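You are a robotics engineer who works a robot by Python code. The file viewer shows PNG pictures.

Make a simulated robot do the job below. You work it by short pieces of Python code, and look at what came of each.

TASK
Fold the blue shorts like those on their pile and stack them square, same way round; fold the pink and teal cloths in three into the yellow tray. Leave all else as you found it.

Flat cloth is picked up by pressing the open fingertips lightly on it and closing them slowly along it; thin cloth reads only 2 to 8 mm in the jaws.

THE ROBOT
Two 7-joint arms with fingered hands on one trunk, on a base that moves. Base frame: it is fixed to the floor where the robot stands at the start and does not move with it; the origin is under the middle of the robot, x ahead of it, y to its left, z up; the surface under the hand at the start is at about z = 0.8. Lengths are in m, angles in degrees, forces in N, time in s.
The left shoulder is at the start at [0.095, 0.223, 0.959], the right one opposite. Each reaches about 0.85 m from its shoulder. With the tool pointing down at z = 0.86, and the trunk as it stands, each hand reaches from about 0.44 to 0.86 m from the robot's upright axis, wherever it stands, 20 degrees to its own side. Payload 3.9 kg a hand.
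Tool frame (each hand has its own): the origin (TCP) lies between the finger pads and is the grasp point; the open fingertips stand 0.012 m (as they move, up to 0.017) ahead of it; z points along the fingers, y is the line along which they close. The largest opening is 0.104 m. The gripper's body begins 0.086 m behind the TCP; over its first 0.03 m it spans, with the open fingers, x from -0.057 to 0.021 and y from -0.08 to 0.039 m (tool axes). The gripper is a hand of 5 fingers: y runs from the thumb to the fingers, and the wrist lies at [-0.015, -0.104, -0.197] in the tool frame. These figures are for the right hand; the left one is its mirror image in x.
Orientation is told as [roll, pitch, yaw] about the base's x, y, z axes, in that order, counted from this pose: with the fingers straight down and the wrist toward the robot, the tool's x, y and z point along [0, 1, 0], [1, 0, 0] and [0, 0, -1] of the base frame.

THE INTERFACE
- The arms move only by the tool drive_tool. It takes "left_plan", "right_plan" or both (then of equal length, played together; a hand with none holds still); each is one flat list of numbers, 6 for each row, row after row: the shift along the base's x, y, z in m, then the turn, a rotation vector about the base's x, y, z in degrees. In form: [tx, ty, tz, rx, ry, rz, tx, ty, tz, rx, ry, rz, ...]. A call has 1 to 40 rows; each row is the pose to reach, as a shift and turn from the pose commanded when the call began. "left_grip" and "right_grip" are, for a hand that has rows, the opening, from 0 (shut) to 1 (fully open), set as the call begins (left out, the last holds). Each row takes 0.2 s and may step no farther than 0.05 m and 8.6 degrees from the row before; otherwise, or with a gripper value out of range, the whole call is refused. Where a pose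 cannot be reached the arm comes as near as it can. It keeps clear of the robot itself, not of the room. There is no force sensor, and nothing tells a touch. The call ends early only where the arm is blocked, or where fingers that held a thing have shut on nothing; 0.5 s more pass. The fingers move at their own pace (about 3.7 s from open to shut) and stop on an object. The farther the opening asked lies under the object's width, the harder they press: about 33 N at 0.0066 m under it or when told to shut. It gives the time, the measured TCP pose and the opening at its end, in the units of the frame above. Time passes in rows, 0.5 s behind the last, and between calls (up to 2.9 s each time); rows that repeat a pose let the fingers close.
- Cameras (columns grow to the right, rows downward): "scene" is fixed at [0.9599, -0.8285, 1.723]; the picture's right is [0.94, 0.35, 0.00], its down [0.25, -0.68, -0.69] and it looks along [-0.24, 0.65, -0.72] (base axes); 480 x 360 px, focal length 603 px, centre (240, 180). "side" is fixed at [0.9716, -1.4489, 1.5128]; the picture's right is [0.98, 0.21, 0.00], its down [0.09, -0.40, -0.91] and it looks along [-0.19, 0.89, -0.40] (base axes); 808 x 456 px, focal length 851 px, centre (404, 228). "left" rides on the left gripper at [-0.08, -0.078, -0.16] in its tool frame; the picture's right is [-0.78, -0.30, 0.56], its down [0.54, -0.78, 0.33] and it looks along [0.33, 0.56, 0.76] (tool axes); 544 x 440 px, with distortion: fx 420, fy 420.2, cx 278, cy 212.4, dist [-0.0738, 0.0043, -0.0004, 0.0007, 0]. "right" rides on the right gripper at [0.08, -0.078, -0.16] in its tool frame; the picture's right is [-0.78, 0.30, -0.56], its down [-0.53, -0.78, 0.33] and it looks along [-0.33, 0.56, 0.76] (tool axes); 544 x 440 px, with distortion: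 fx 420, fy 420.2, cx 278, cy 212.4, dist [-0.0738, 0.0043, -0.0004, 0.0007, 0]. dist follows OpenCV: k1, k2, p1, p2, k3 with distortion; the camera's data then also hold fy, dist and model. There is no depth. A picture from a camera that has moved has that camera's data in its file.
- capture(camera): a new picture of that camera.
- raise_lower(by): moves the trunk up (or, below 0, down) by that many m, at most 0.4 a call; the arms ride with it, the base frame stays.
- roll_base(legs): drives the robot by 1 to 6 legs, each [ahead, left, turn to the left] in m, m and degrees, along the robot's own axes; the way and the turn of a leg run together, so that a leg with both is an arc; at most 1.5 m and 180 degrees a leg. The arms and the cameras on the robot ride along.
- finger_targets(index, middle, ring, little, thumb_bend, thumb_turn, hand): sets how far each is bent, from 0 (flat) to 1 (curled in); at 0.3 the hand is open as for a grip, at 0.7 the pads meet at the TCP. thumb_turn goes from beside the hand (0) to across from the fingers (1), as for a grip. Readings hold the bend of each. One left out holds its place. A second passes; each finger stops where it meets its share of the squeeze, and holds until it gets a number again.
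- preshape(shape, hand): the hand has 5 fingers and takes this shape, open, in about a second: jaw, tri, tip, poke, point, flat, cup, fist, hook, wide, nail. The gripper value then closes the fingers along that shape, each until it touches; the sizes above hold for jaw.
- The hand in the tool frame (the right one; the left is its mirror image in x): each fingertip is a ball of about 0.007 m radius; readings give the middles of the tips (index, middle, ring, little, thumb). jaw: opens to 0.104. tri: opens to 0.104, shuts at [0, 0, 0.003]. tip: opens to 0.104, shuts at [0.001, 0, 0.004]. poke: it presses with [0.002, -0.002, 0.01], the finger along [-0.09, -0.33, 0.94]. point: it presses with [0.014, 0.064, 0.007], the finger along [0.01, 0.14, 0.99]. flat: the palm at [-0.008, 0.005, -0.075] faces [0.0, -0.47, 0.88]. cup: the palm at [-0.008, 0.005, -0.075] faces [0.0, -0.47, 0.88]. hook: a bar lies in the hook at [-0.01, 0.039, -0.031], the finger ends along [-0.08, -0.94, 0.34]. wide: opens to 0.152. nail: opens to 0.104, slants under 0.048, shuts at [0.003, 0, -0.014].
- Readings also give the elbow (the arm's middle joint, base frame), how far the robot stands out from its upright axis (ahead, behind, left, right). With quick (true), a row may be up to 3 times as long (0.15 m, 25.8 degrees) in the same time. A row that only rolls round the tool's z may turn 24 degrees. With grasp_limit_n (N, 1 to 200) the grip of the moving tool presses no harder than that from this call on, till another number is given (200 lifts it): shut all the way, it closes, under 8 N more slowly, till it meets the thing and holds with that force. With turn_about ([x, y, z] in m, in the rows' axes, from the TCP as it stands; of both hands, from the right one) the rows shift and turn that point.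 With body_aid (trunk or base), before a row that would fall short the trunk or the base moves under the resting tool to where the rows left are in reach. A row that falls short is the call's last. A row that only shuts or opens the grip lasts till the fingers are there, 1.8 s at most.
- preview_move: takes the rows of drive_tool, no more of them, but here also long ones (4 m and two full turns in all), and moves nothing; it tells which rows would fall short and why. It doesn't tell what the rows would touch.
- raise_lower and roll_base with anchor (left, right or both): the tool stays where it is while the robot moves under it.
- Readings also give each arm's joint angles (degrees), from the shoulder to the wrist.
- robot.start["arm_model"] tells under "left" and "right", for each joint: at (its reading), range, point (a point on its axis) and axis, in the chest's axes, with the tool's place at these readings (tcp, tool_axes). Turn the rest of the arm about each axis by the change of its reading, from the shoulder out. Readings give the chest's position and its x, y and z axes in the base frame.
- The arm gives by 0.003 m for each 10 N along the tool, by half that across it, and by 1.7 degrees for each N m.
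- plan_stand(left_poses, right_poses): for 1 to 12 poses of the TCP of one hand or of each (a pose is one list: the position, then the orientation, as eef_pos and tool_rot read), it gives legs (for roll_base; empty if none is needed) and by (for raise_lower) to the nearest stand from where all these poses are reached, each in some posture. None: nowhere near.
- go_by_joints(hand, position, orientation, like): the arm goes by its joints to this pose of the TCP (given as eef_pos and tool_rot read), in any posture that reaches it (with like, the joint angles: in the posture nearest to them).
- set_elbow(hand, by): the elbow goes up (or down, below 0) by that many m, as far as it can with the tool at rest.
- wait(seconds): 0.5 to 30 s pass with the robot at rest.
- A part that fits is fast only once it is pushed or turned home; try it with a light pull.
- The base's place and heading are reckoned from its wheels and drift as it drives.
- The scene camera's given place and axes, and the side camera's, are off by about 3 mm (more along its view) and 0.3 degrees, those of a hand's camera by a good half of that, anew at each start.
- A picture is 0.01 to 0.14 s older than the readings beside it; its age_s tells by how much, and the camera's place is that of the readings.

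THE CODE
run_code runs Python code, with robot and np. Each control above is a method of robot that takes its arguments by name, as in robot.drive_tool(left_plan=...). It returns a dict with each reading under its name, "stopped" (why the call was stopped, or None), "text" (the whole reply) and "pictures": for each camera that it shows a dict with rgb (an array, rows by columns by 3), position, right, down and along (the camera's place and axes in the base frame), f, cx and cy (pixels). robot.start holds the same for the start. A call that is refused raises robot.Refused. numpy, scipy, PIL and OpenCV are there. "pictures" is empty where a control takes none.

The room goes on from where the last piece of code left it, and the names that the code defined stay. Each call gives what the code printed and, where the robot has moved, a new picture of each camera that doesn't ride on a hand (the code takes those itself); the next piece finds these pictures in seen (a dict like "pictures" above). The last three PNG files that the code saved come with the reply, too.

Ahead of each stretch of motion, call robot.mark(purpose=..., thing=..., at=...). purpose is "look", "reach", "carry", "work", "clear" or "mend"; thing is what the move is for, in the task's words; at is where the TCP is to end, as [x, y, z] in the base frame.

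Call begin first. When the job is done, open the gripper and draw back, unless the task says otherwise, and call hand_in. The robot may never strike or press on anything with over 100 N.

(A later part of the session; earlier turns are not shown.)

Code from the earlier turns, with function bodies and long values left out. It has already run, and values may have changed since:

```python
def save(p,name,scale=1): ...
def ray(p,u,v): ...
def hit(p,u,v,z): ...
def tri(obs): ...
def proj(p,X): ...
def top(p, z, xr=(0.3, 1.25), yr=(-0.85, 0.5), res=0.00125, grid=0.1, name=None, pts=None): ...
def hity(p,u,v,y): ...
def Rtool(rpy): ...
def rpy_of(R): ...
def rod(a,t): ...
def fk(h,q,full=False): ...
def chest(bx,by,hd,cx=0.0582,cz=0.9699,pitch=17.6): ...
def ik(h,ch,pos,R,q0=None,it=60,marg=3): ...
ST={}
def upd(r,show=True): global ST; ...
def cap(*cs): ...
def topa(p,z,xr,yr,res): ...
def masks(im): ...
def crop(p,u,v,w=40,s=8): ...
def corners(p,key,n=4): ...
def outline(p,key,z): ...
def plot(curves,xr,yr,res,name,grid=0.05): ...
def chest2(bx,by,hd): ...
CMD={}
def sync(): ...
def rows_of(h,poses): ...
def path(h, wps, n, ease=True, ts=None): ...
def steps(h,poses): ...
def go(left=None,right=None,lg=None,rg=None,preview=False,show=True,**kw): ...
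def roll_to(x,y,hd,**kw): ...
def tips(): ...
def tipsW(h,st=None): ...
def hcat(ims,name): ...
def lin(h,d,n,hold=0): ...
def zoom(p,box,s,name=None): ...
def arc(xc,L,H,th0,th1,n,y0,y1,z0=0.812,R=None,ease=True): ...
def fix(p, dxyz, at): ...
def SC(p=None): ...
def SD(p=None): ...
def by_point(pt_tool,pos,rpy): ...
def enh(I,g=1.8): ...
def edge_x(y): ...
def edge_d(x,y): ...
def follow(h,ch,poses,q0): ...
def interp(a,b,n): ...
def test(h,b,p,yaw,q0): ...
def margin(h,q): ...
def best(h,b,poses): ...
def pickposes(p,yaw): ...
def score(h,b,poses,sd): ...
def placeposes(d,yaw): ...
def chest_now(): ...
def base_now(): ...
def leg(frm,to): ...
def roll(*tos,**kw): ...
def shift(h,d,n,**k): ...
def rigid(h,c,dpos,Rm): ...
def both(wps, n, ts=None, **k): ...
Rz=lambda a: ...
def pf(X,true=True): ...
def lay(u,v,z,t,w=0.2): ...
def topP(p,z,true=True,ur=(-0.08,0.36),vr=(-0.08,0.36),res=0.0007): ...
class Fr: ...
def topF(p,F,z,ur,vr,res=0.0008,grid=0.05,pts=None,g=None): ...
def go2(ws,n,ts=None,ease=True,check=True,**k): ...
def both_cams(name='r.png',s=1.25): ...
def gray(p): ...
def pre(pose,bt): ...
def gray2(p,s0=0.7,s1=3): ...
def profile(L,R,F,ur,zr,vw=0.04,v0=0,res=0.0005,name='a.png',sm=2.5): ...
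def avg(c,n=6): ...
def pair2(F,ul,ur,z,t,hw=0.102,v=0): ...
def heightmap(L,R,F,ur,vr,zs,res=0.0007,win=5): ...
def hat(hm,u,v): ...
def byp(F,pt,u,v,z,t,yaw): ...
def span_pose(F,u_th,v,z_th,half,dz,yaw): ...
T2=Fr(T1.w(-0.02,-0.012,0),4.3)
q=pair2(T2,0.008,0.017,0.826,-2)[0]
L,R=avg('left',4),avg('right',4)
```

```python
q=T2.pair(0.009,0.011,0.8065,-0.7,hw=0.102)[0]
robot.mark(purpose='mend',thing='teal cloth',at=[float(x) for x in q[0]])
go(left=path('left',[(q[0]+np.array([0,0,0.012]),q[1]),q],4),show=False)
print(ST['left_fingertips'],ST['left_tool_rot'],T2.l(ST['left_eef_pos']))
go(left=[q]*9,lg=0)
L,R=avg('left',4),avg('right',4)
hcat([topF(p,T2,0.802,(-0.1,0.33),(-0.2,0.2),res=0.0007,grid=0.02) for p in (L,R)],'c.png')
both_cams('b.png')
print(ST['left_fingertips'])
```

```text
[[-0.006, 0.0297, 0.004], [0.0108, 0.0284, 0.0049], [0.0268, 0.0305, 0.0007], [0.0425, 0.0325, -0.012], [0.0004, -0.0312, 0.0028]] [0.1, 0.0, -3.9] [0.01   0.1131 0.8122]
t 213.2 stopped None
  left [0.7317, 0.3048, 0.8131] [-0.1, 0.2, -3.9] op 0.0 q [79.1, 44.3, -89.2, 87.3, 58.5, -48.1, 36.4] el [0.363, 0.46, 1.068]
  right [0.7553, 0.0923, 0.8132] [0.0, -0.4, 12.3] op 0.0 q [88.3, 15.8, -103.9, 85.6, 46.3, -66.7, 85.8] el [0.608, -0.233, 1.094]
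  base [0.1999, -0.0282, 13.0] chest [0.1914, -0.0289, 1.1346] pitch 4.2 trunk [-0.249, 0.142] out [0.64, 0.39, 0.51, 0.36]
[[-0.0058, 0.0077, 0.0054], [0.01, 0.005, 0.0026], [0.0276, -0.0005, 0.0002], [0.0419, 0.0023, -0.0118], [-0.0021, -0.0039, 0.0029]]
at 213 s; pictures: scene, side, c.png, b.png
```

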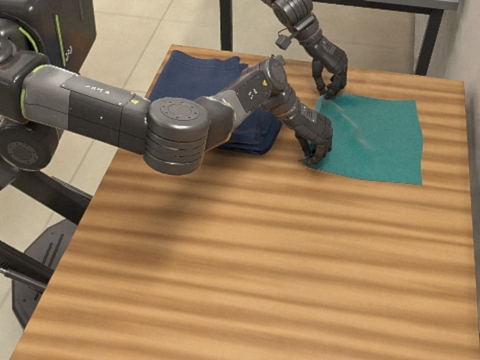

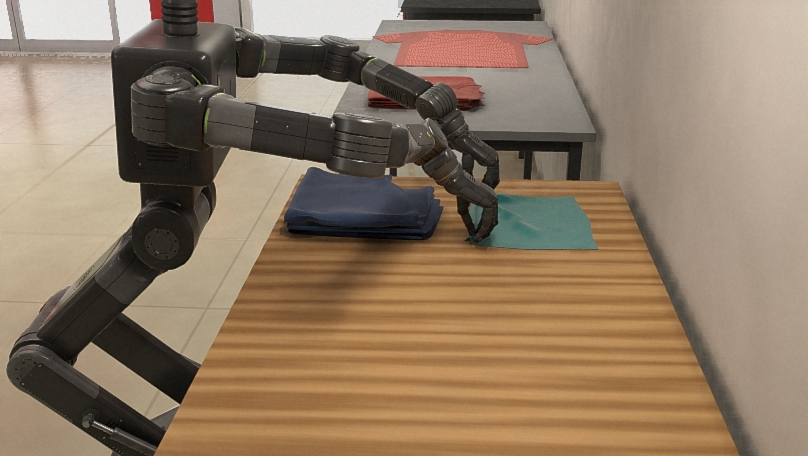

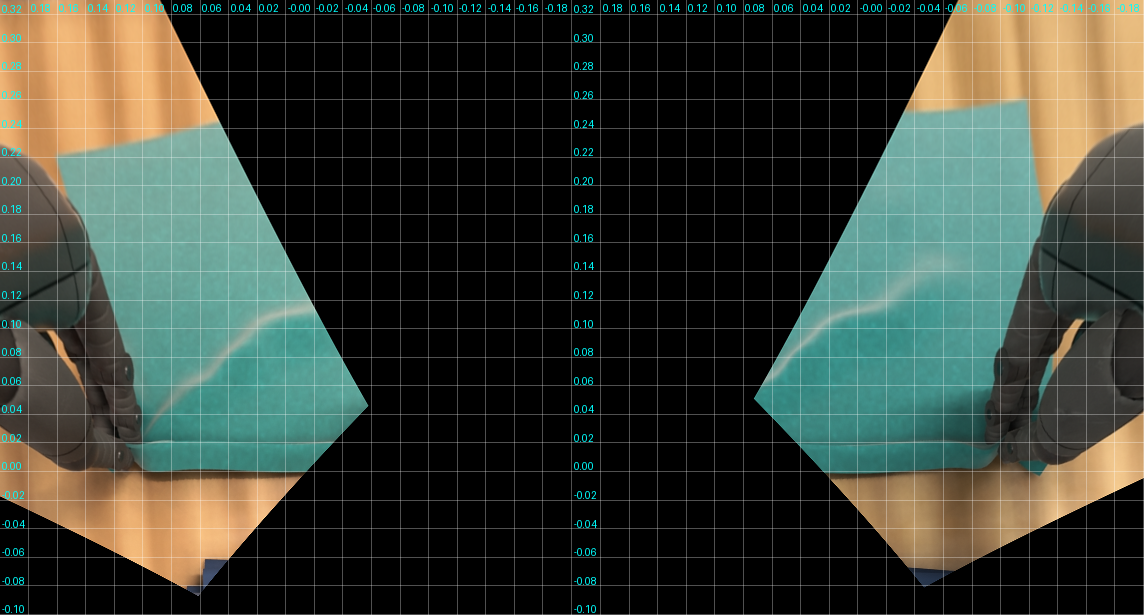

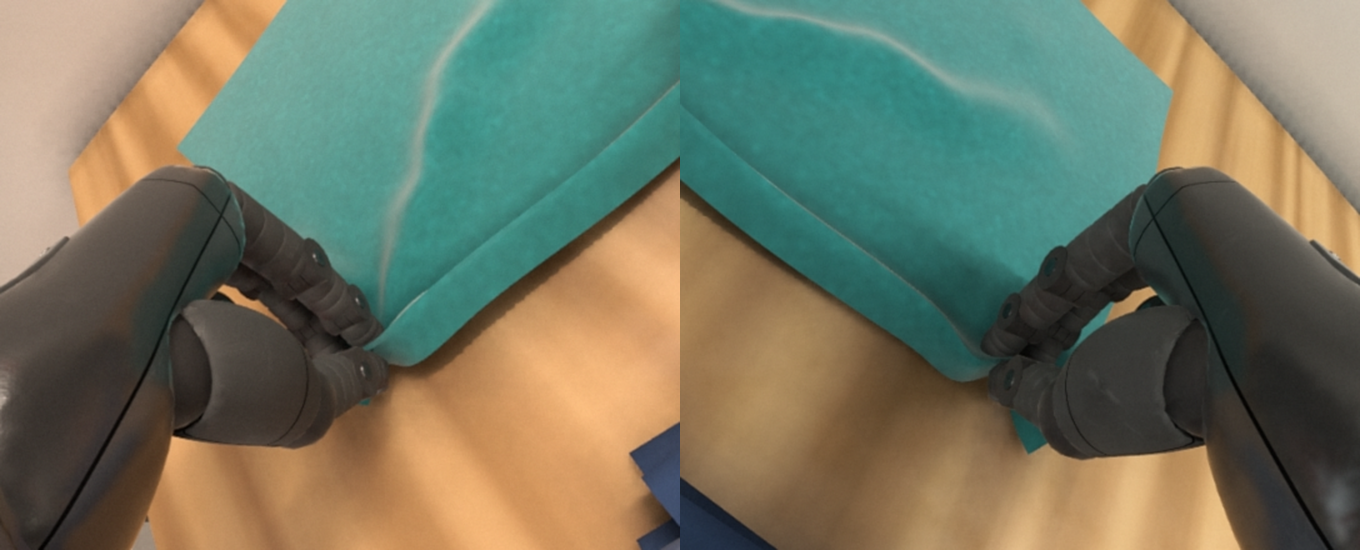

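```python
def chest_now(): return (np.array(ST['chest position']),np.array(ST['chest axes']).T)
ch=chest_now()
for i,h in enumerate(['left','right']):
    q=ST[h+'_joint angles']; s=''
    for u in np.arange(0.05,0.23,0.01):
        p,Rr=T2.pair(u,0.01,0.81,0,hw=0.112)[i]
        q,e,el=ik(h,ch,p,Rr,q,it=80,marg=3)
        if u>0.135: s+=' %.2f:e%.3f/el%.0f/q2 %.0f'%(u,e,q[3],q[1])
    print(h,s)
for u in [0.17,0.18,0.19]:
    w=T2.pair(u,0.01,0.83,0,hw=0.112)
    r=robot.preview_move(left_plan=rows_of('left',path('left',[w[0]],8)),right_plan=rows_of('right',path('right',[w[1]],8))); print(u,r['text'][:400])
```

```text
left  0.14:e0.000/el35/q2 18 0.15:e0.000/el27/q2 14 0.16:e0.001/el7/q2 4 0.17:e0.070/el8/q2 5 0.18:e0.022/el20/q2 10 0.19:e0.032/el20/q2 10 0.20:e0.042/el20/q2 10 0.21:e0.053/el20/q2 9 0.22:e0.063/el20/q2 9
right  0.14:e0.000/el45/q2 4 0.15:e0.000/el40/q2 2 0.16:e0.000/el34/q2 -0 0.17:e0.000/el26/q2 -4 0.18:e0.001/el7/q2 -12 0.19:e0.007/el5/q2 -15 0.20:e0.020/el5/q2 -12 0.21:e0.030/el5/q2 -12 0.22:e0.040/el5/q2 -11
0.17 every row is in reach
left fingertips at the last pose, as now bent (base frame): [[0.898, 0.32, 0.825], [0.896, 0.336, 0.827], [0.893, 0.355, 0.83], [0.895, 0.368, 0.842], [0.886, 0.325, 0.827]]
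right fingertips at the last pose, as now bent (base frame): [[0.911, 0.111, 0.826], [0.914, 0.097, 0.826], [0.913, 0.077, 0.83], [0.918, 0.062, 0.842], [0.903, 0.101, 0.827]]
0.18 left hand would fall short: row 8 (row 8: the arm is stretched; short by 0.013 m and 0.0 degrees; the last pose is in reach with the trunk moved by -0.15 m; with body_aid the robot looks for a place from which the rows are in reach)
left fingertips at the last pose, as now bent (base frame): [[0.908, 0.321, 0.825], [0.906, 0.337, 0.827], [0.902, 0.355, 0.83], [0.905, 0.369, 0.842], [0.896, 0.326, 
0.19 left hand would fall short: row 7, 8 (row 7: joint 4 at its end (1 is at the shoulder); short by 0.009 m and 0.0 degrees; the last pose is in reach with the trunk moved by -0.15 m; with body_aid the robot looks for a place from which the rows are in reach)
left fingertips at the last pose, as now bent (base frame): [[0.918, 0.322, 0.825], [0.916, 0.338, 0.827], [0.912, 0.356, 0.83], [0.915, 0.37,
at 213 s; pictures: scene, side
```

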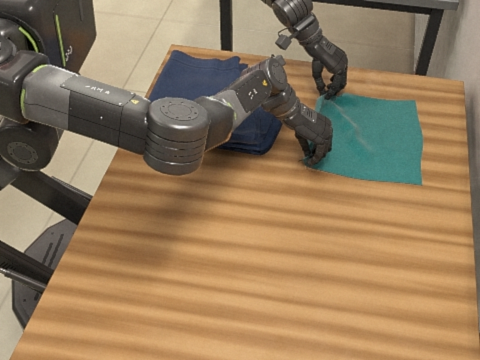

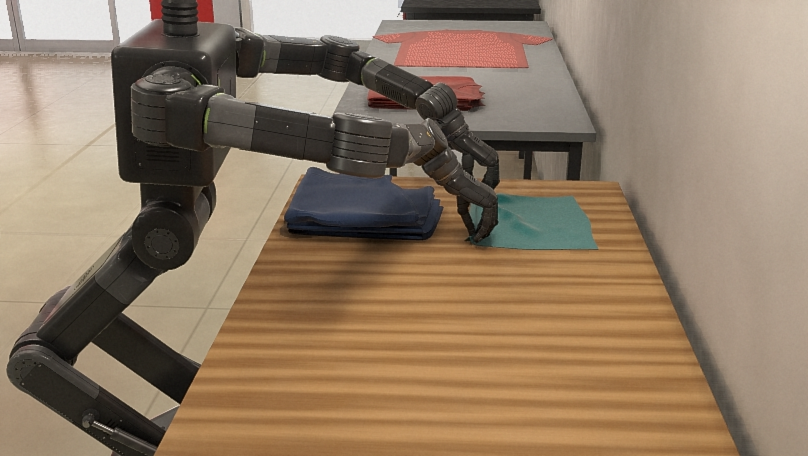

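```python
def P2(F,ul,vl,ur,vr,z,t=0,zr=None):
    return (F.pair(ul,vl-0.1,z,t,hw=0.1)[0],F.pair(ur,vr+0.1,z if zr is None else zr,t,hw=0.1)[1])
w1=P2(T2,0.007,0.113,0.012,-0.102,0.85,0); w2=P2(T2,0.002,0.112,0.002,-0.103,0.908,6)
robot.mark(purpose='work',thing='teal cloth',at=[float(x) for x in w2[0][0]])
go2([w1,w2],8)
L,R=avg('left',3),avg('right',3)
S=SC(avg('scene',4))
OFF=np.array([0.019,0.0135,0])
hcat([topF(p,T2,0.802,(-0.1,0.28),(-0.2,0.2),res=0.0007,grid=0.02) for p in (L,R)],'c.png')
both_cams('b.png')
```

```text
t 215.3 stopped None
  left [0.7232, 0.3047, 0.9086] [0.9, -5.8, -3.9] op 0.0 q [86.8, 50.5, -85.9, 99.3, 58.2, -54.2, 40.2] el [0.34, 0.482, 1.103]
  right [0.7402, 0.0899, 0.9083] [-0.9, -6.0, 12.3] op 0.0 q [97.4, 18.7, -100.1, 97.9, 47.8, -76.8, 88.6] el [0.61, -0.249, 1.144]
  base [0.1999, -0.0282, 13.0] chest [0.1939, -0.0278, 1.1328] pitch 4.4 trunk [-0.249, 0.142] out [0.63, 0.39, 0.53, 0.37]
at 215 s; pictures: scene, side, c.png, b.png
```

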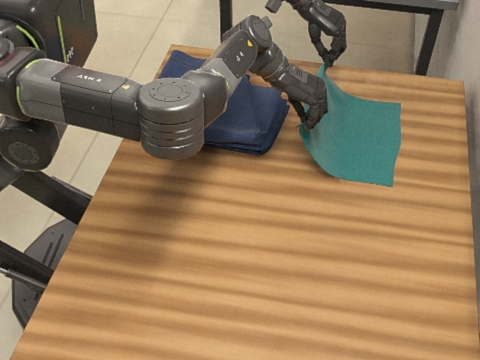

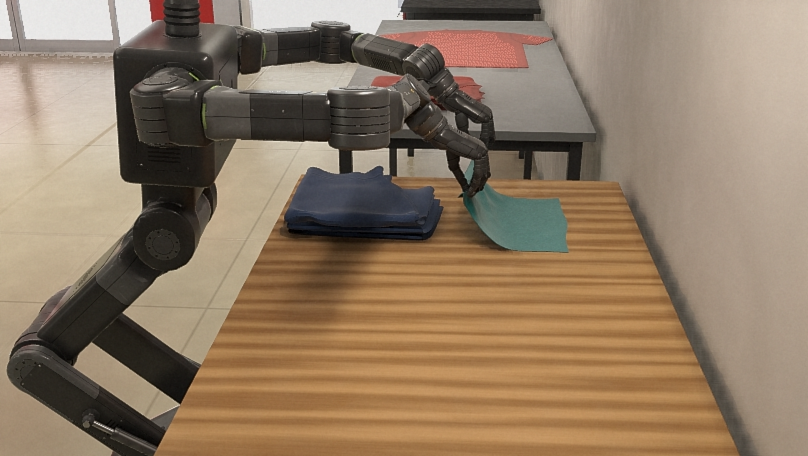

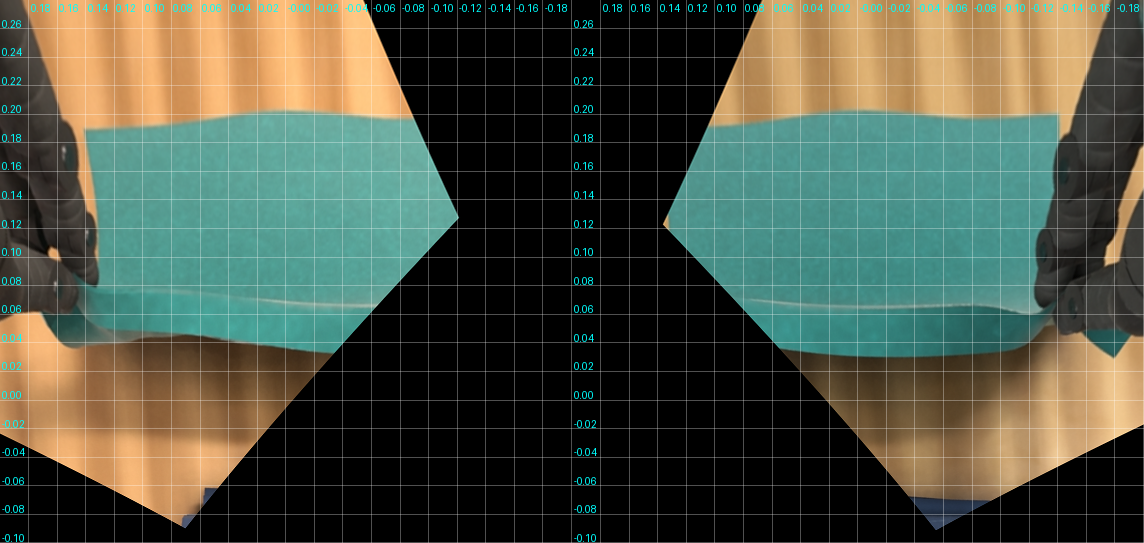

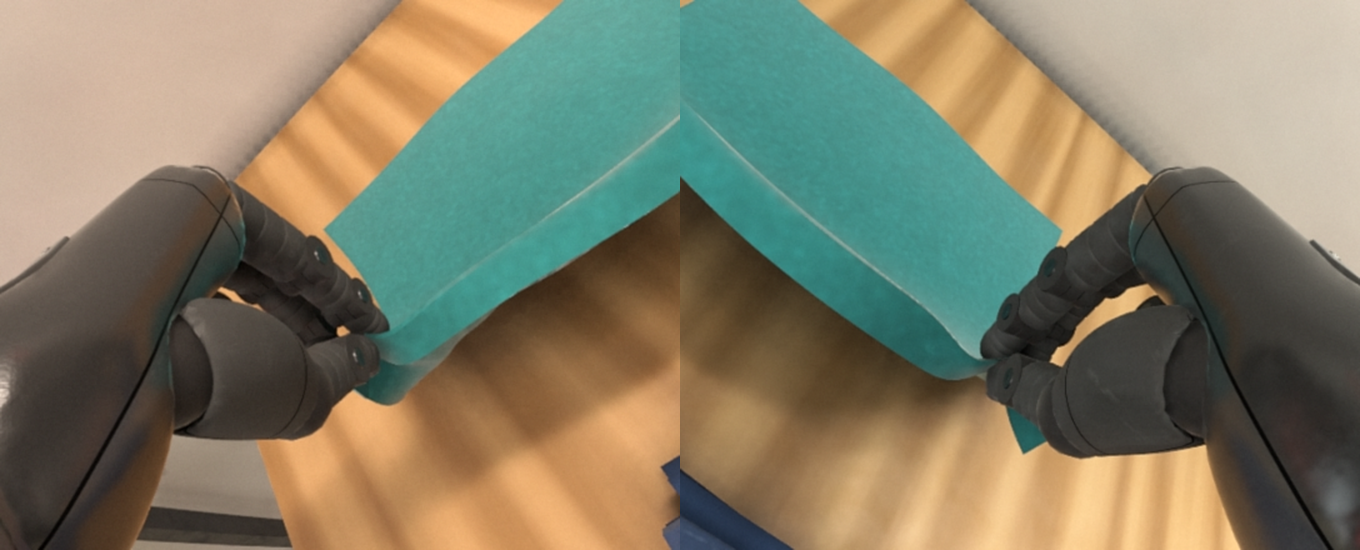

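```python
for h in ['left','right']: print(h,ST[h+'_bend'],ST[h+'_fingertips'])
L,R=avg('left',6),avg('right',6)
hcat([zoom(L,(230,210,390,360),4),zoom(R,(180,220,340,370),4)],'b.png')
S=SC(avg('scene',6));D=SD(avg('side',6))
hcat([zoom(S,(285,40,410,195),5),zoom(D,(440,120,580,265),5)],'a.png')
```

```text
left [0.63, 0.71, 0.72, 0.72, 0.72, 1.0] [[-0.0077, 0.0118, 0.0061], [0.0099, 0.0049, 0.0039], [0.0276, -0.0005, 0.0002], [0.0419, 0.0023, -0.0118], [-0.0004, 0.0019, 0.001]]
right [0.7, 0.7, 0.72, 0.72, 0.71, 1.0] [[0.007, 0.0055, 0.0035], [-0.0055, 0.0047, 0.0038], [-0.0262, -0.0007, 0.0009], [-0.0432, 0.0021, -0.0118], [-0.001, -0.0051, 0.0024]]
at 215 s; pictures: b.png, a.png
```

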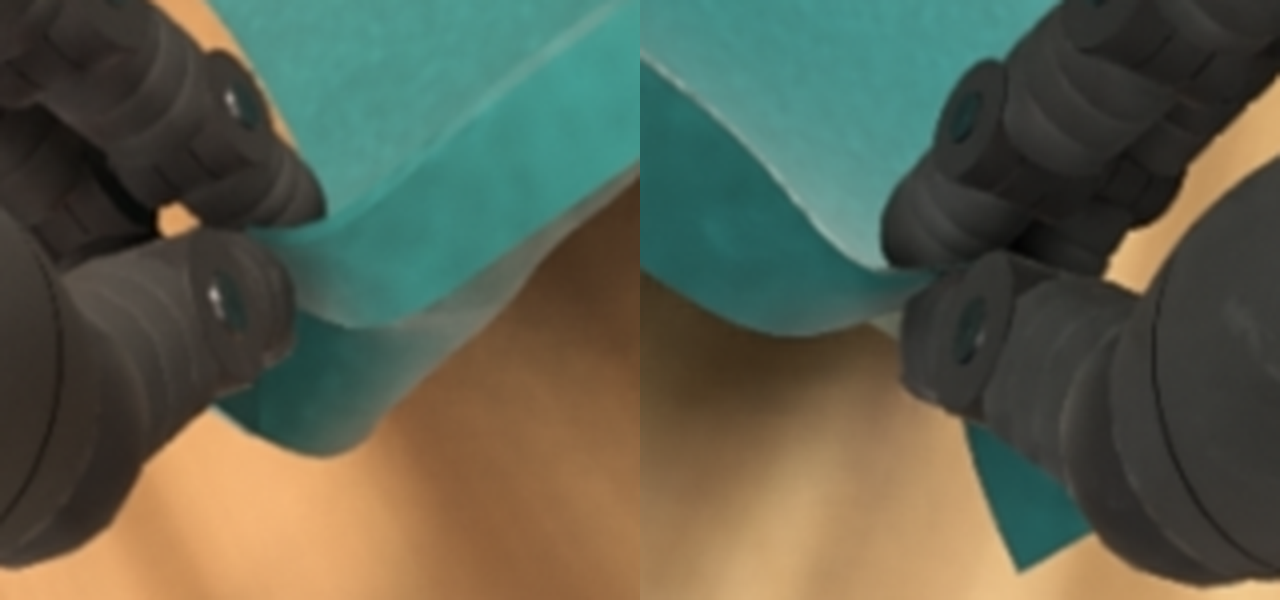

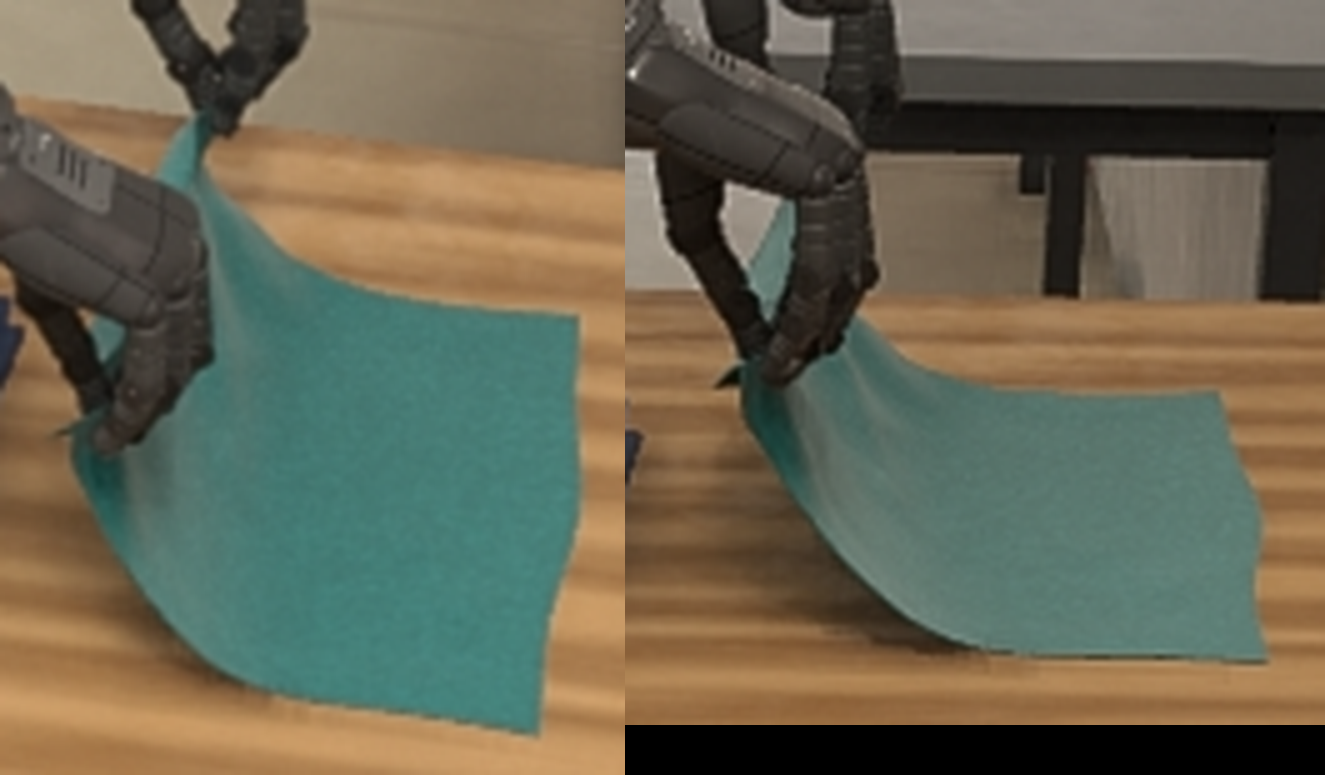

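```python
W=[P2(T2,-0.015,0.108,-0.006,-0.101,0.917,6),P2(T2,-0.024,0.108,-0.008,-0.101,0.89,3),P2(T2,-0.02,0.108,-0.003,-0.101,0.865,0),P2(T2,0.002,0.11,0.02,-0.099,0.853,0),P2(T2,0.017,0.111,0.035,-0.098,0.837,0)]
robot.mark(purpose='work',thing='teal cloth',at=[float(x) for x in W[-1][0][0]])
go2(W,12)
L,R=avg('left',3),avg('right',3)
hcat([topF(p,T2,0.803,(-0.1,0.28),(-0.2,0.2),res=0.0007,grid=0.02) for p in (L,R)],'c.png')
both_cams('b.png')
S=SC(avg('scene',6));D=SD(avg('side',6))
hcat([zoom(S,(275,60,410,195),5),zoom(D,(440,140,580,265),5)],'a.png')
```

```text
t 218.1 stopped None
  left [0.7392, 0.304, 0.8362] [-0.1, -0.1, -3.9] op 0.0 q [80.7, 44.2, -87.1, 87.9, 60.0, -50.9, 35.3] el [0.366, 0.461, 1.075]
  right [0.7725, 0.0978, 0.8369] [-0.1, -0.2, 12.3] op 0.0 q [90.3, 15.1, -101.9, 83.0, 49.6, -67.2, 81.8] el [0.609, -0.229, 1.106]
  base [0.1999, -0.0282, 13.0] chest [0.1942, -0.0278, 1.1343] pitch 4.4 trunk [-0.249, 0.142] out [0.65, 0.39, 0.51, 0.36]
at 218 s; pictures: scene, side, c.png, b.png, a.png
```

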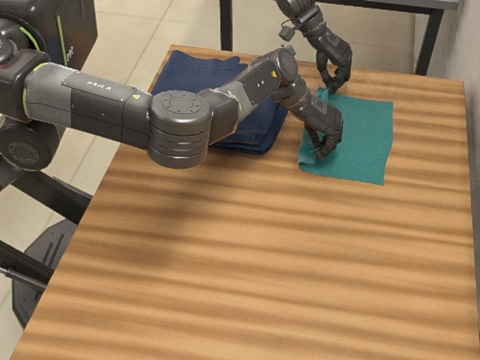

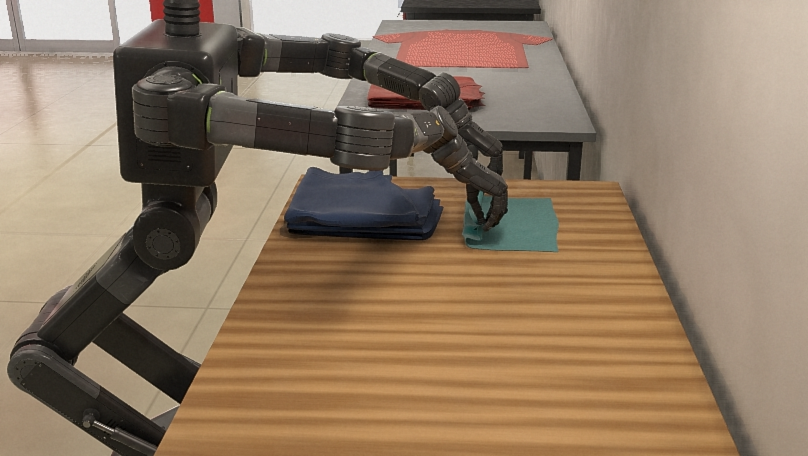

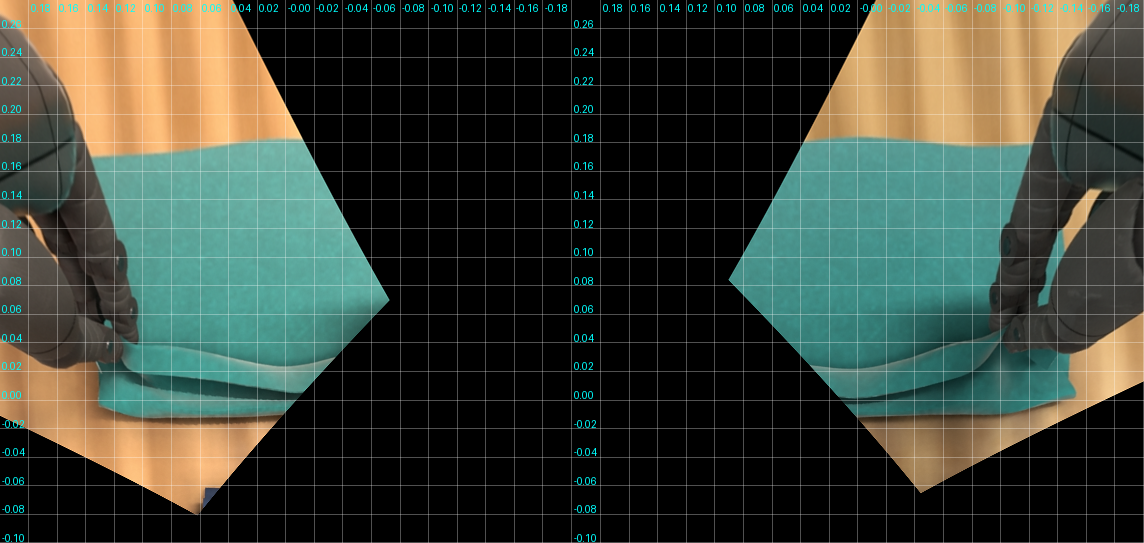

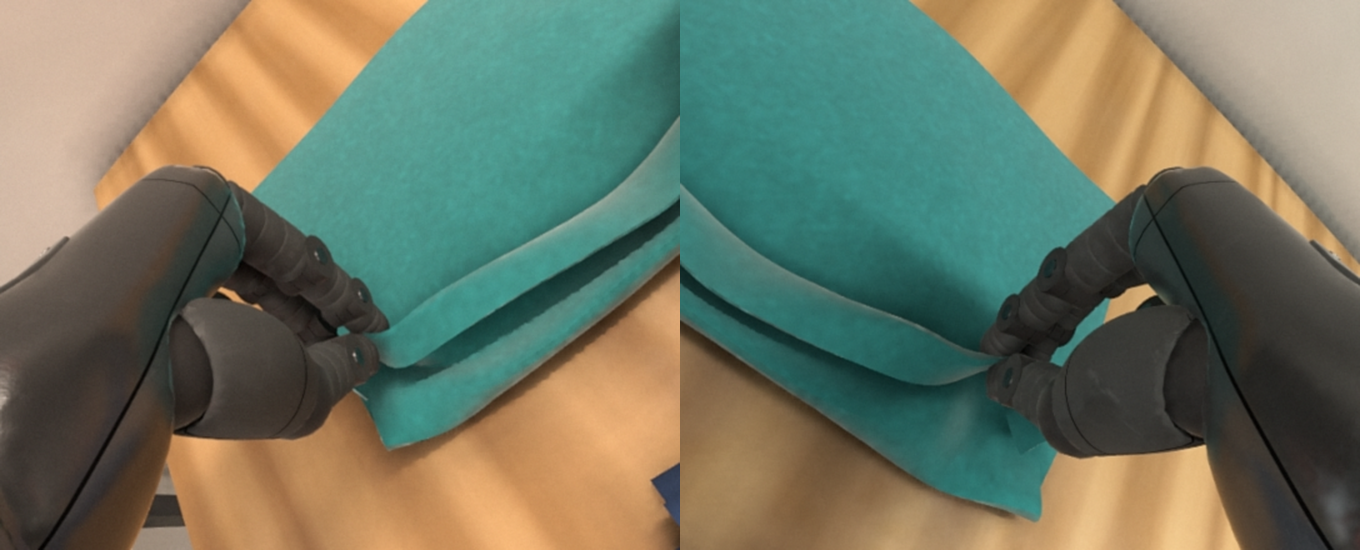

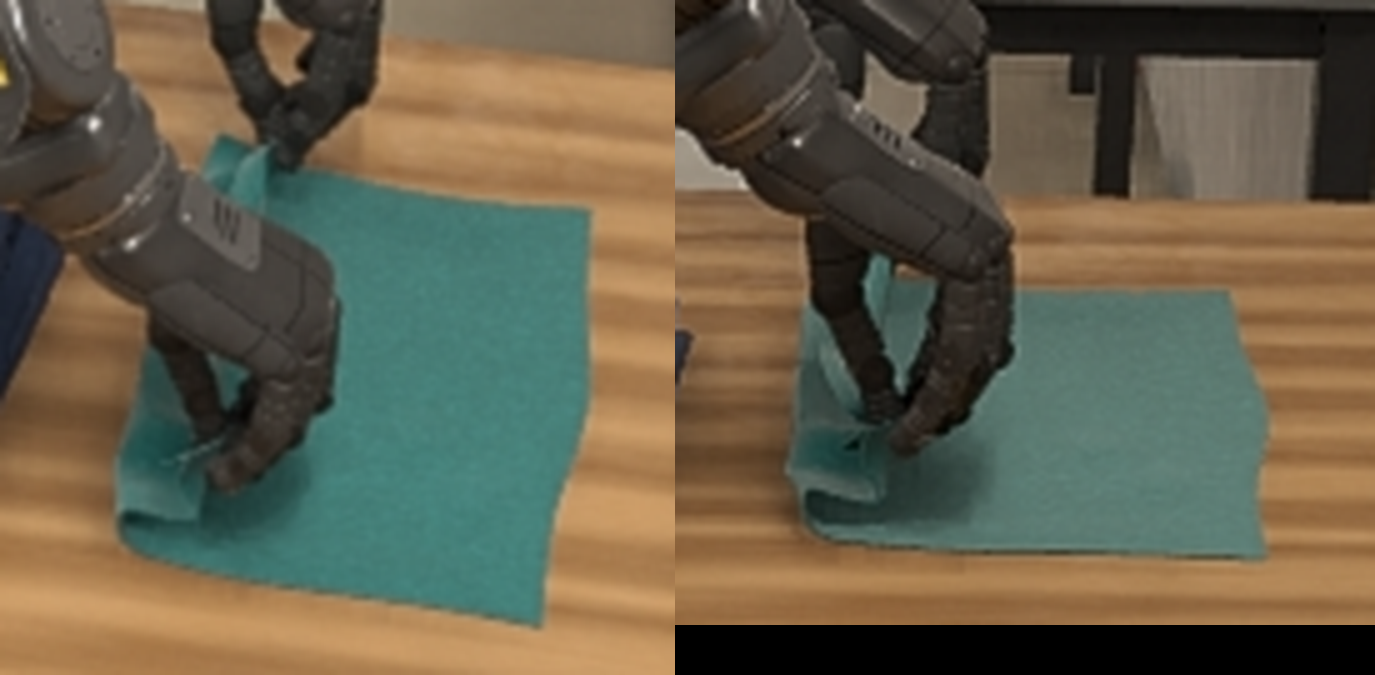

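```python
a=P2(T2,0.036,0.115,0.050,-0.102,0.827,0)
robot.mark(purpose='work',thing='teal cloth',at=[float(x) for x in a[0][0]])
go2([P2(T2,0.03,0.114,0.045,-0.101,0.834,0),a],3,show=False)
L,R=avg('left',2),avg('right',2)
hcat([topF(p,T2,0.803,(-0.1,0.28),(-0.2,0.2),res=0.0007,grid=0.02) for p in (L,R)],'a.png')
b=P2(T2,0.068,0.115,0.082,-0.102,0.826,3)
robot.mark(purpose='clear',thing='teal cloth',at=[float(x) for x in b[0][0]])
go2([b],9,ease=False,lg=0.45,rg=0.45)
L,R=avg('left',3),avg('right',3)
hcat([topF(p,T2,0.803,(-0.1,0.28),(-0.2,0.2),res=0.0007,grid=0.02) for p in (L,R)],'c.png')
S=SC(avg('scene',6));D=SD(avg('side',6))
hcat([zoom(S,(275,60,410,195),5),zoom(D,(440,140,580,265),5)],'b.png')
```

```text
t 221.5 stopped None
  left [0.7895, 0.3119, 0.8257] [0.4, -2.9, -3.8] op 0.0473 q [80.5, 37.6, -87.8, 74.7, 62.0, -44.8, 29.5] el [0.394, 0.437, 1.069]
  right [0.8204, 0.0969, 0.8259] [-0.4, -3.0, 12.3] op 0.0473 q [88.9, 13.0, -102.9, 72.7, 48.4, -60.5, 77.3] el [0.607, -0.217, 1.098]
  base [0.1999, -0.0282, 13.0] chest [0.1942, -0.0279, 1.1347] pitch 4.4 trunk [-0.249, 0.142] out [0.72, 0.39, 0.48, 0.35]
at 222 s; pictures: scene, side, a.png, c.png, b.png
```

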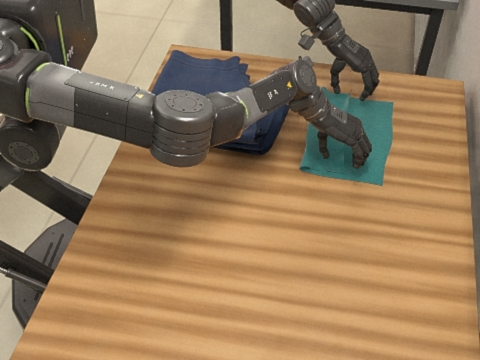

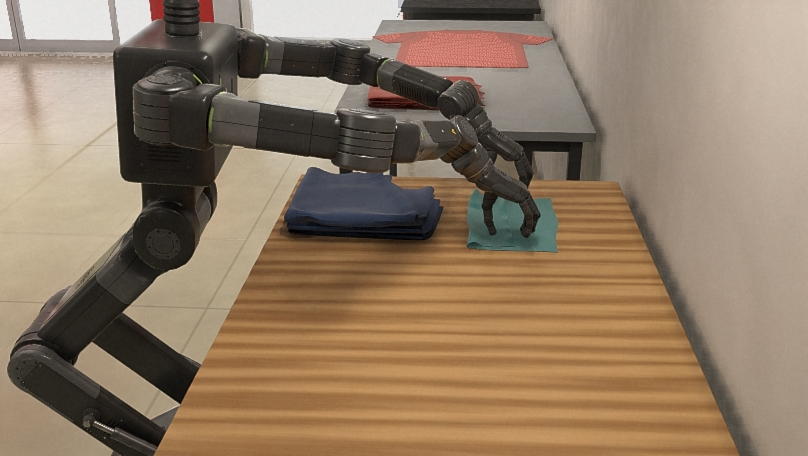

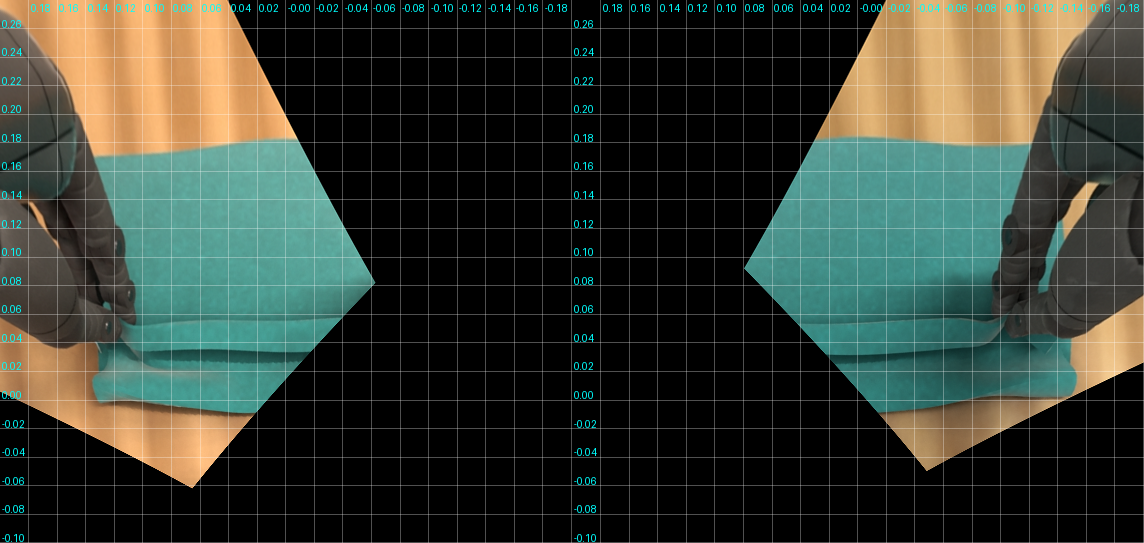

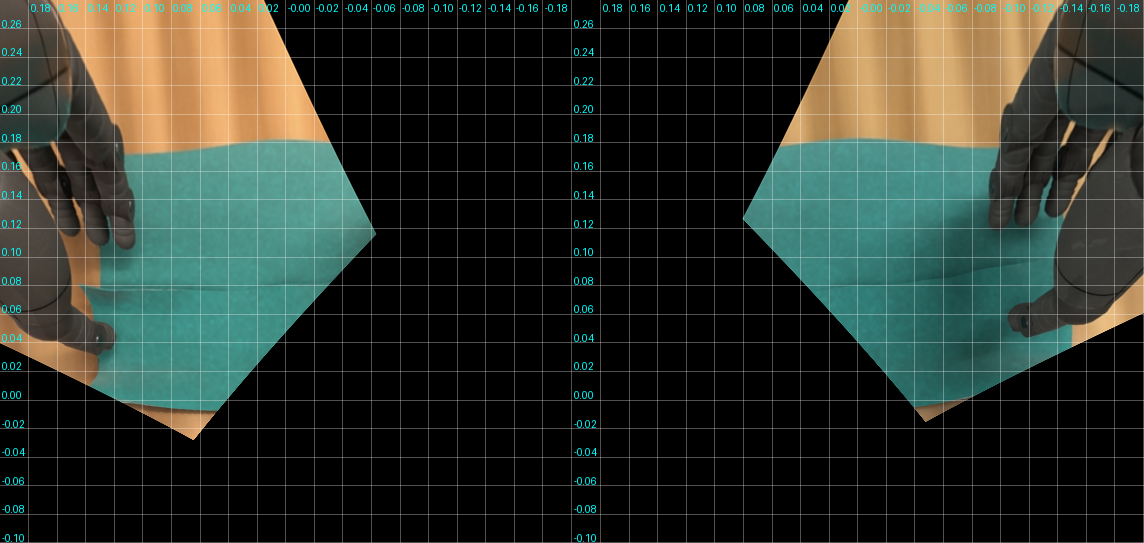

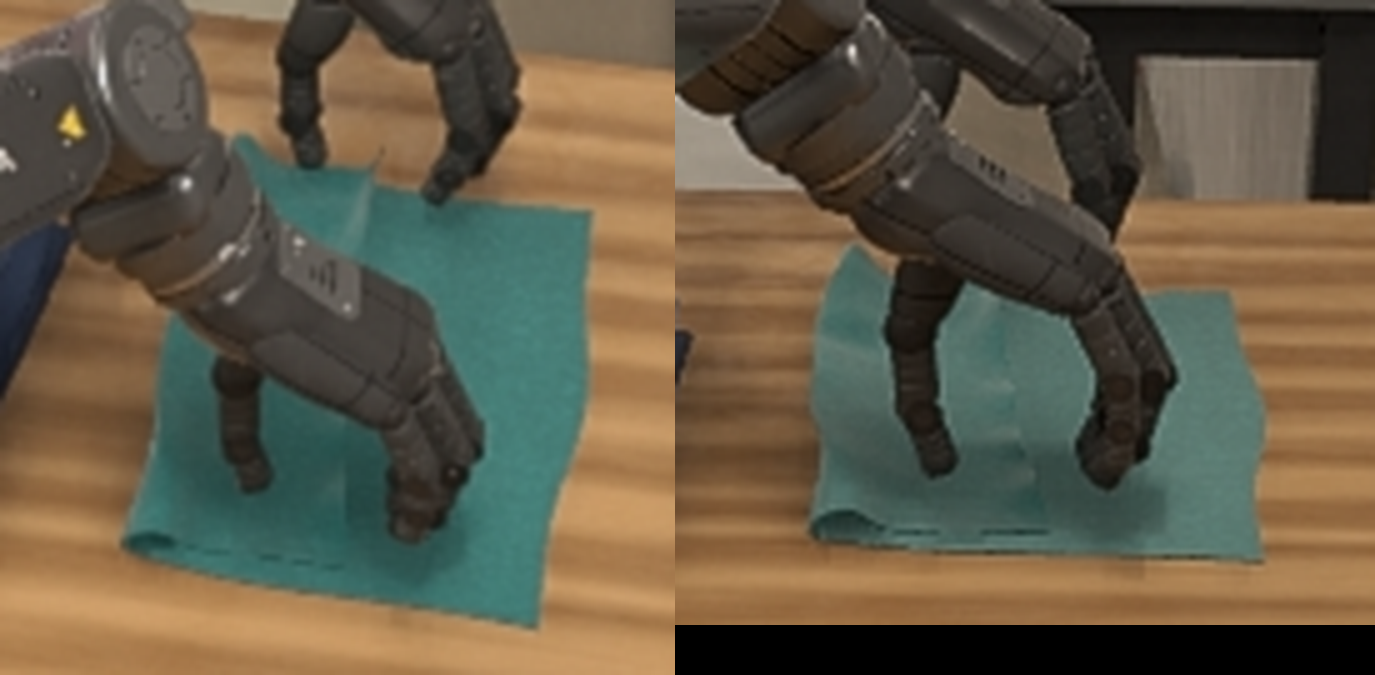

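```python
L,R=avg('left',4),avg('right',4)
both_cams('b.png')
S=SC(avg('scene',6));D=SD(avg('side',6))
hcat([zoom(S,(275,60,410,195),5),zoom(D,(440,140,580,265),5)],'a.png')
for ul,ur in [(0.15,0.157),(0.155,0.16)]:
    w=P2(T2,ul,0.113,ur,-0.112,0.8065,0.7)
    r=robot.preview_move(left_plan=rows_of('left',path('left',[w[0]],8)),right_plan=rows_of('right',path('right',[w[1]],8))); print(r['text'][:300])
```

```text
every row is in reach
left fingertips at the last pose, as now bent (base frame): [[0.902, 0.308, 0.803], [0.902, 0.325, 0.803], [0.904, 0.341, 0.807], [0.907, 0.357, 0.819], [0.839, 0.318, 0.803]]
right fingertips at the last pose, as now bent (base frame): [[0.923, 0.105, 0.803], [0.926, 0.089, 0.
every row is in reach
left fingertips at the last pose, as now bent (base frame): [[0.907, 0.309, 0.803], [0.907, 0.326, 0.803], [0.909, 0.342, 0.807], [0.912, 0.357, 0.819], [0.844, 0.319, 0.803]]
right fingertips at the last pose, as now bent (base frame): [[0.926, 0.105, 0.803], [0.929, 0.089, 0.
at 222 s; pictures: scene, side, b.png, a.png
```

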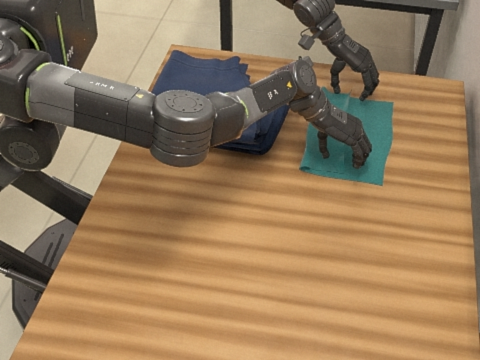

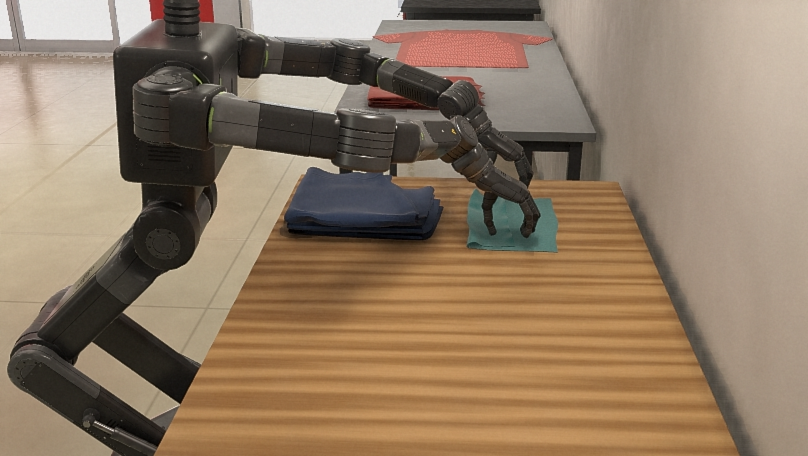

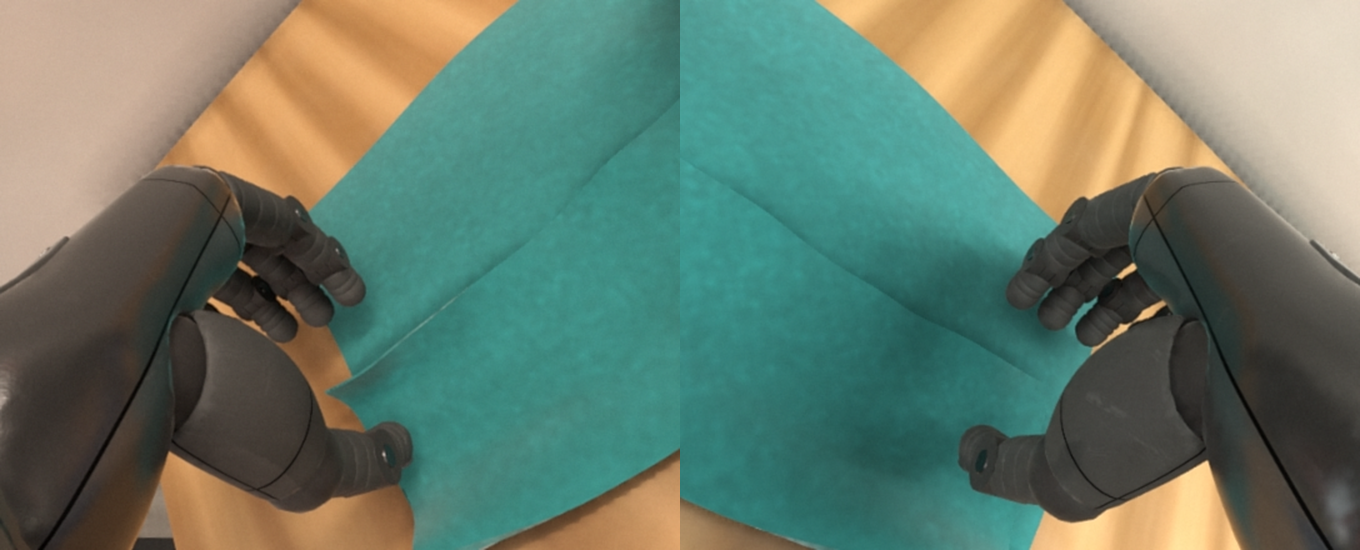

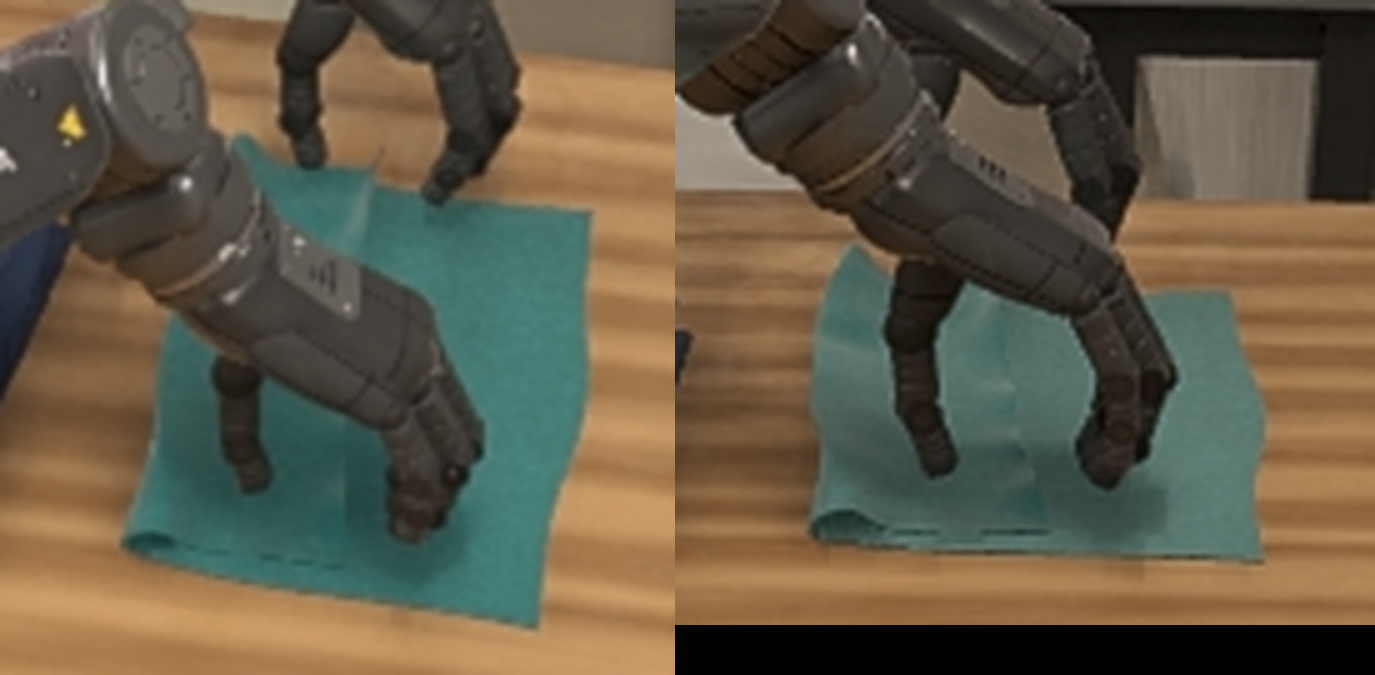

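```python
e=P2(T2,0.148,0.112,0.1545,-0.112,0.8065,0.5)
robot.mark(purpose='reach',thing='teal cloth',at=[float(x) for x in e[0][0]])
W=[P2(T2,0.085,0.118,0.098,-0.105,0.8175,3,zr=0.826),P2(T2,0.125,0.118,0.135,-0.11,0.8175,3,zr=0.825),P2(T2,0.146,0.113,0.153,-0.112,0.8175,1,zr=0.819),e]
go2(W,9,ts=[0.2,0.55,0.78,1])
for h in ['left','right']: print(T2.l(ST[h+'_eef_pos']).round(4),[T2.l(t).round(4).tolist() for t in tipsW(h)[[0,1,4]]])
L,R=avg('left',3),avg('right',3)
hcat([topF(p,T2,0.802,(-0.02,0.28),(-0.2,0.2),res=0.0007,grid=0.02) for p in (L,R)],'c.png')
S=SC(avg('scene',6));D=SD(avg('side',6))
hcat([zoom(S,(275,60,410,195),5),zoom(D,(440,140,580,265),5)],'b.png')
```

```text
t 224.1 stopped None
  left [0.8699, 0.3142, 0.8121] [0.3, -0.4, -3.9] op 0.0479 q [80.3, 16.1, -81.6, 33.9, 78.1, -44.0, 0.7] el [0.466, 0.338, 1.058]
  right [0.8927, 0.0921, 0.8126] [0.0, -0.4, 12.5] op 0.0476 q [84.8, 4.4, -97.8, 43.1, 59.6, -51.2, 53.9] el [0.597, -0.168, 1.076]
  base [0.1999, -0.0282, 13.0] chest [0.1919, -0.0291, 1.1348] pitch 4.2 trunk [-0.249, 0.142] out [0.8, 0.39, 0.36, 0.3]
[0.1482 0.1119 0.8121] [[0.1773, 0.1018, 0.8086], [0.1799, 0.1179, 0.8085], [0.1168, 0.1168, 0.809]]
[ 0.1543 -0.1113  0.8126] [[0.1831, -0.1007, 0.8089], [0.1854, -0.1168, 0.8085], [0.1236, -0.1161, 0.8091]]
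at 224 s; pictures: scene, side, c.png, b.png
```

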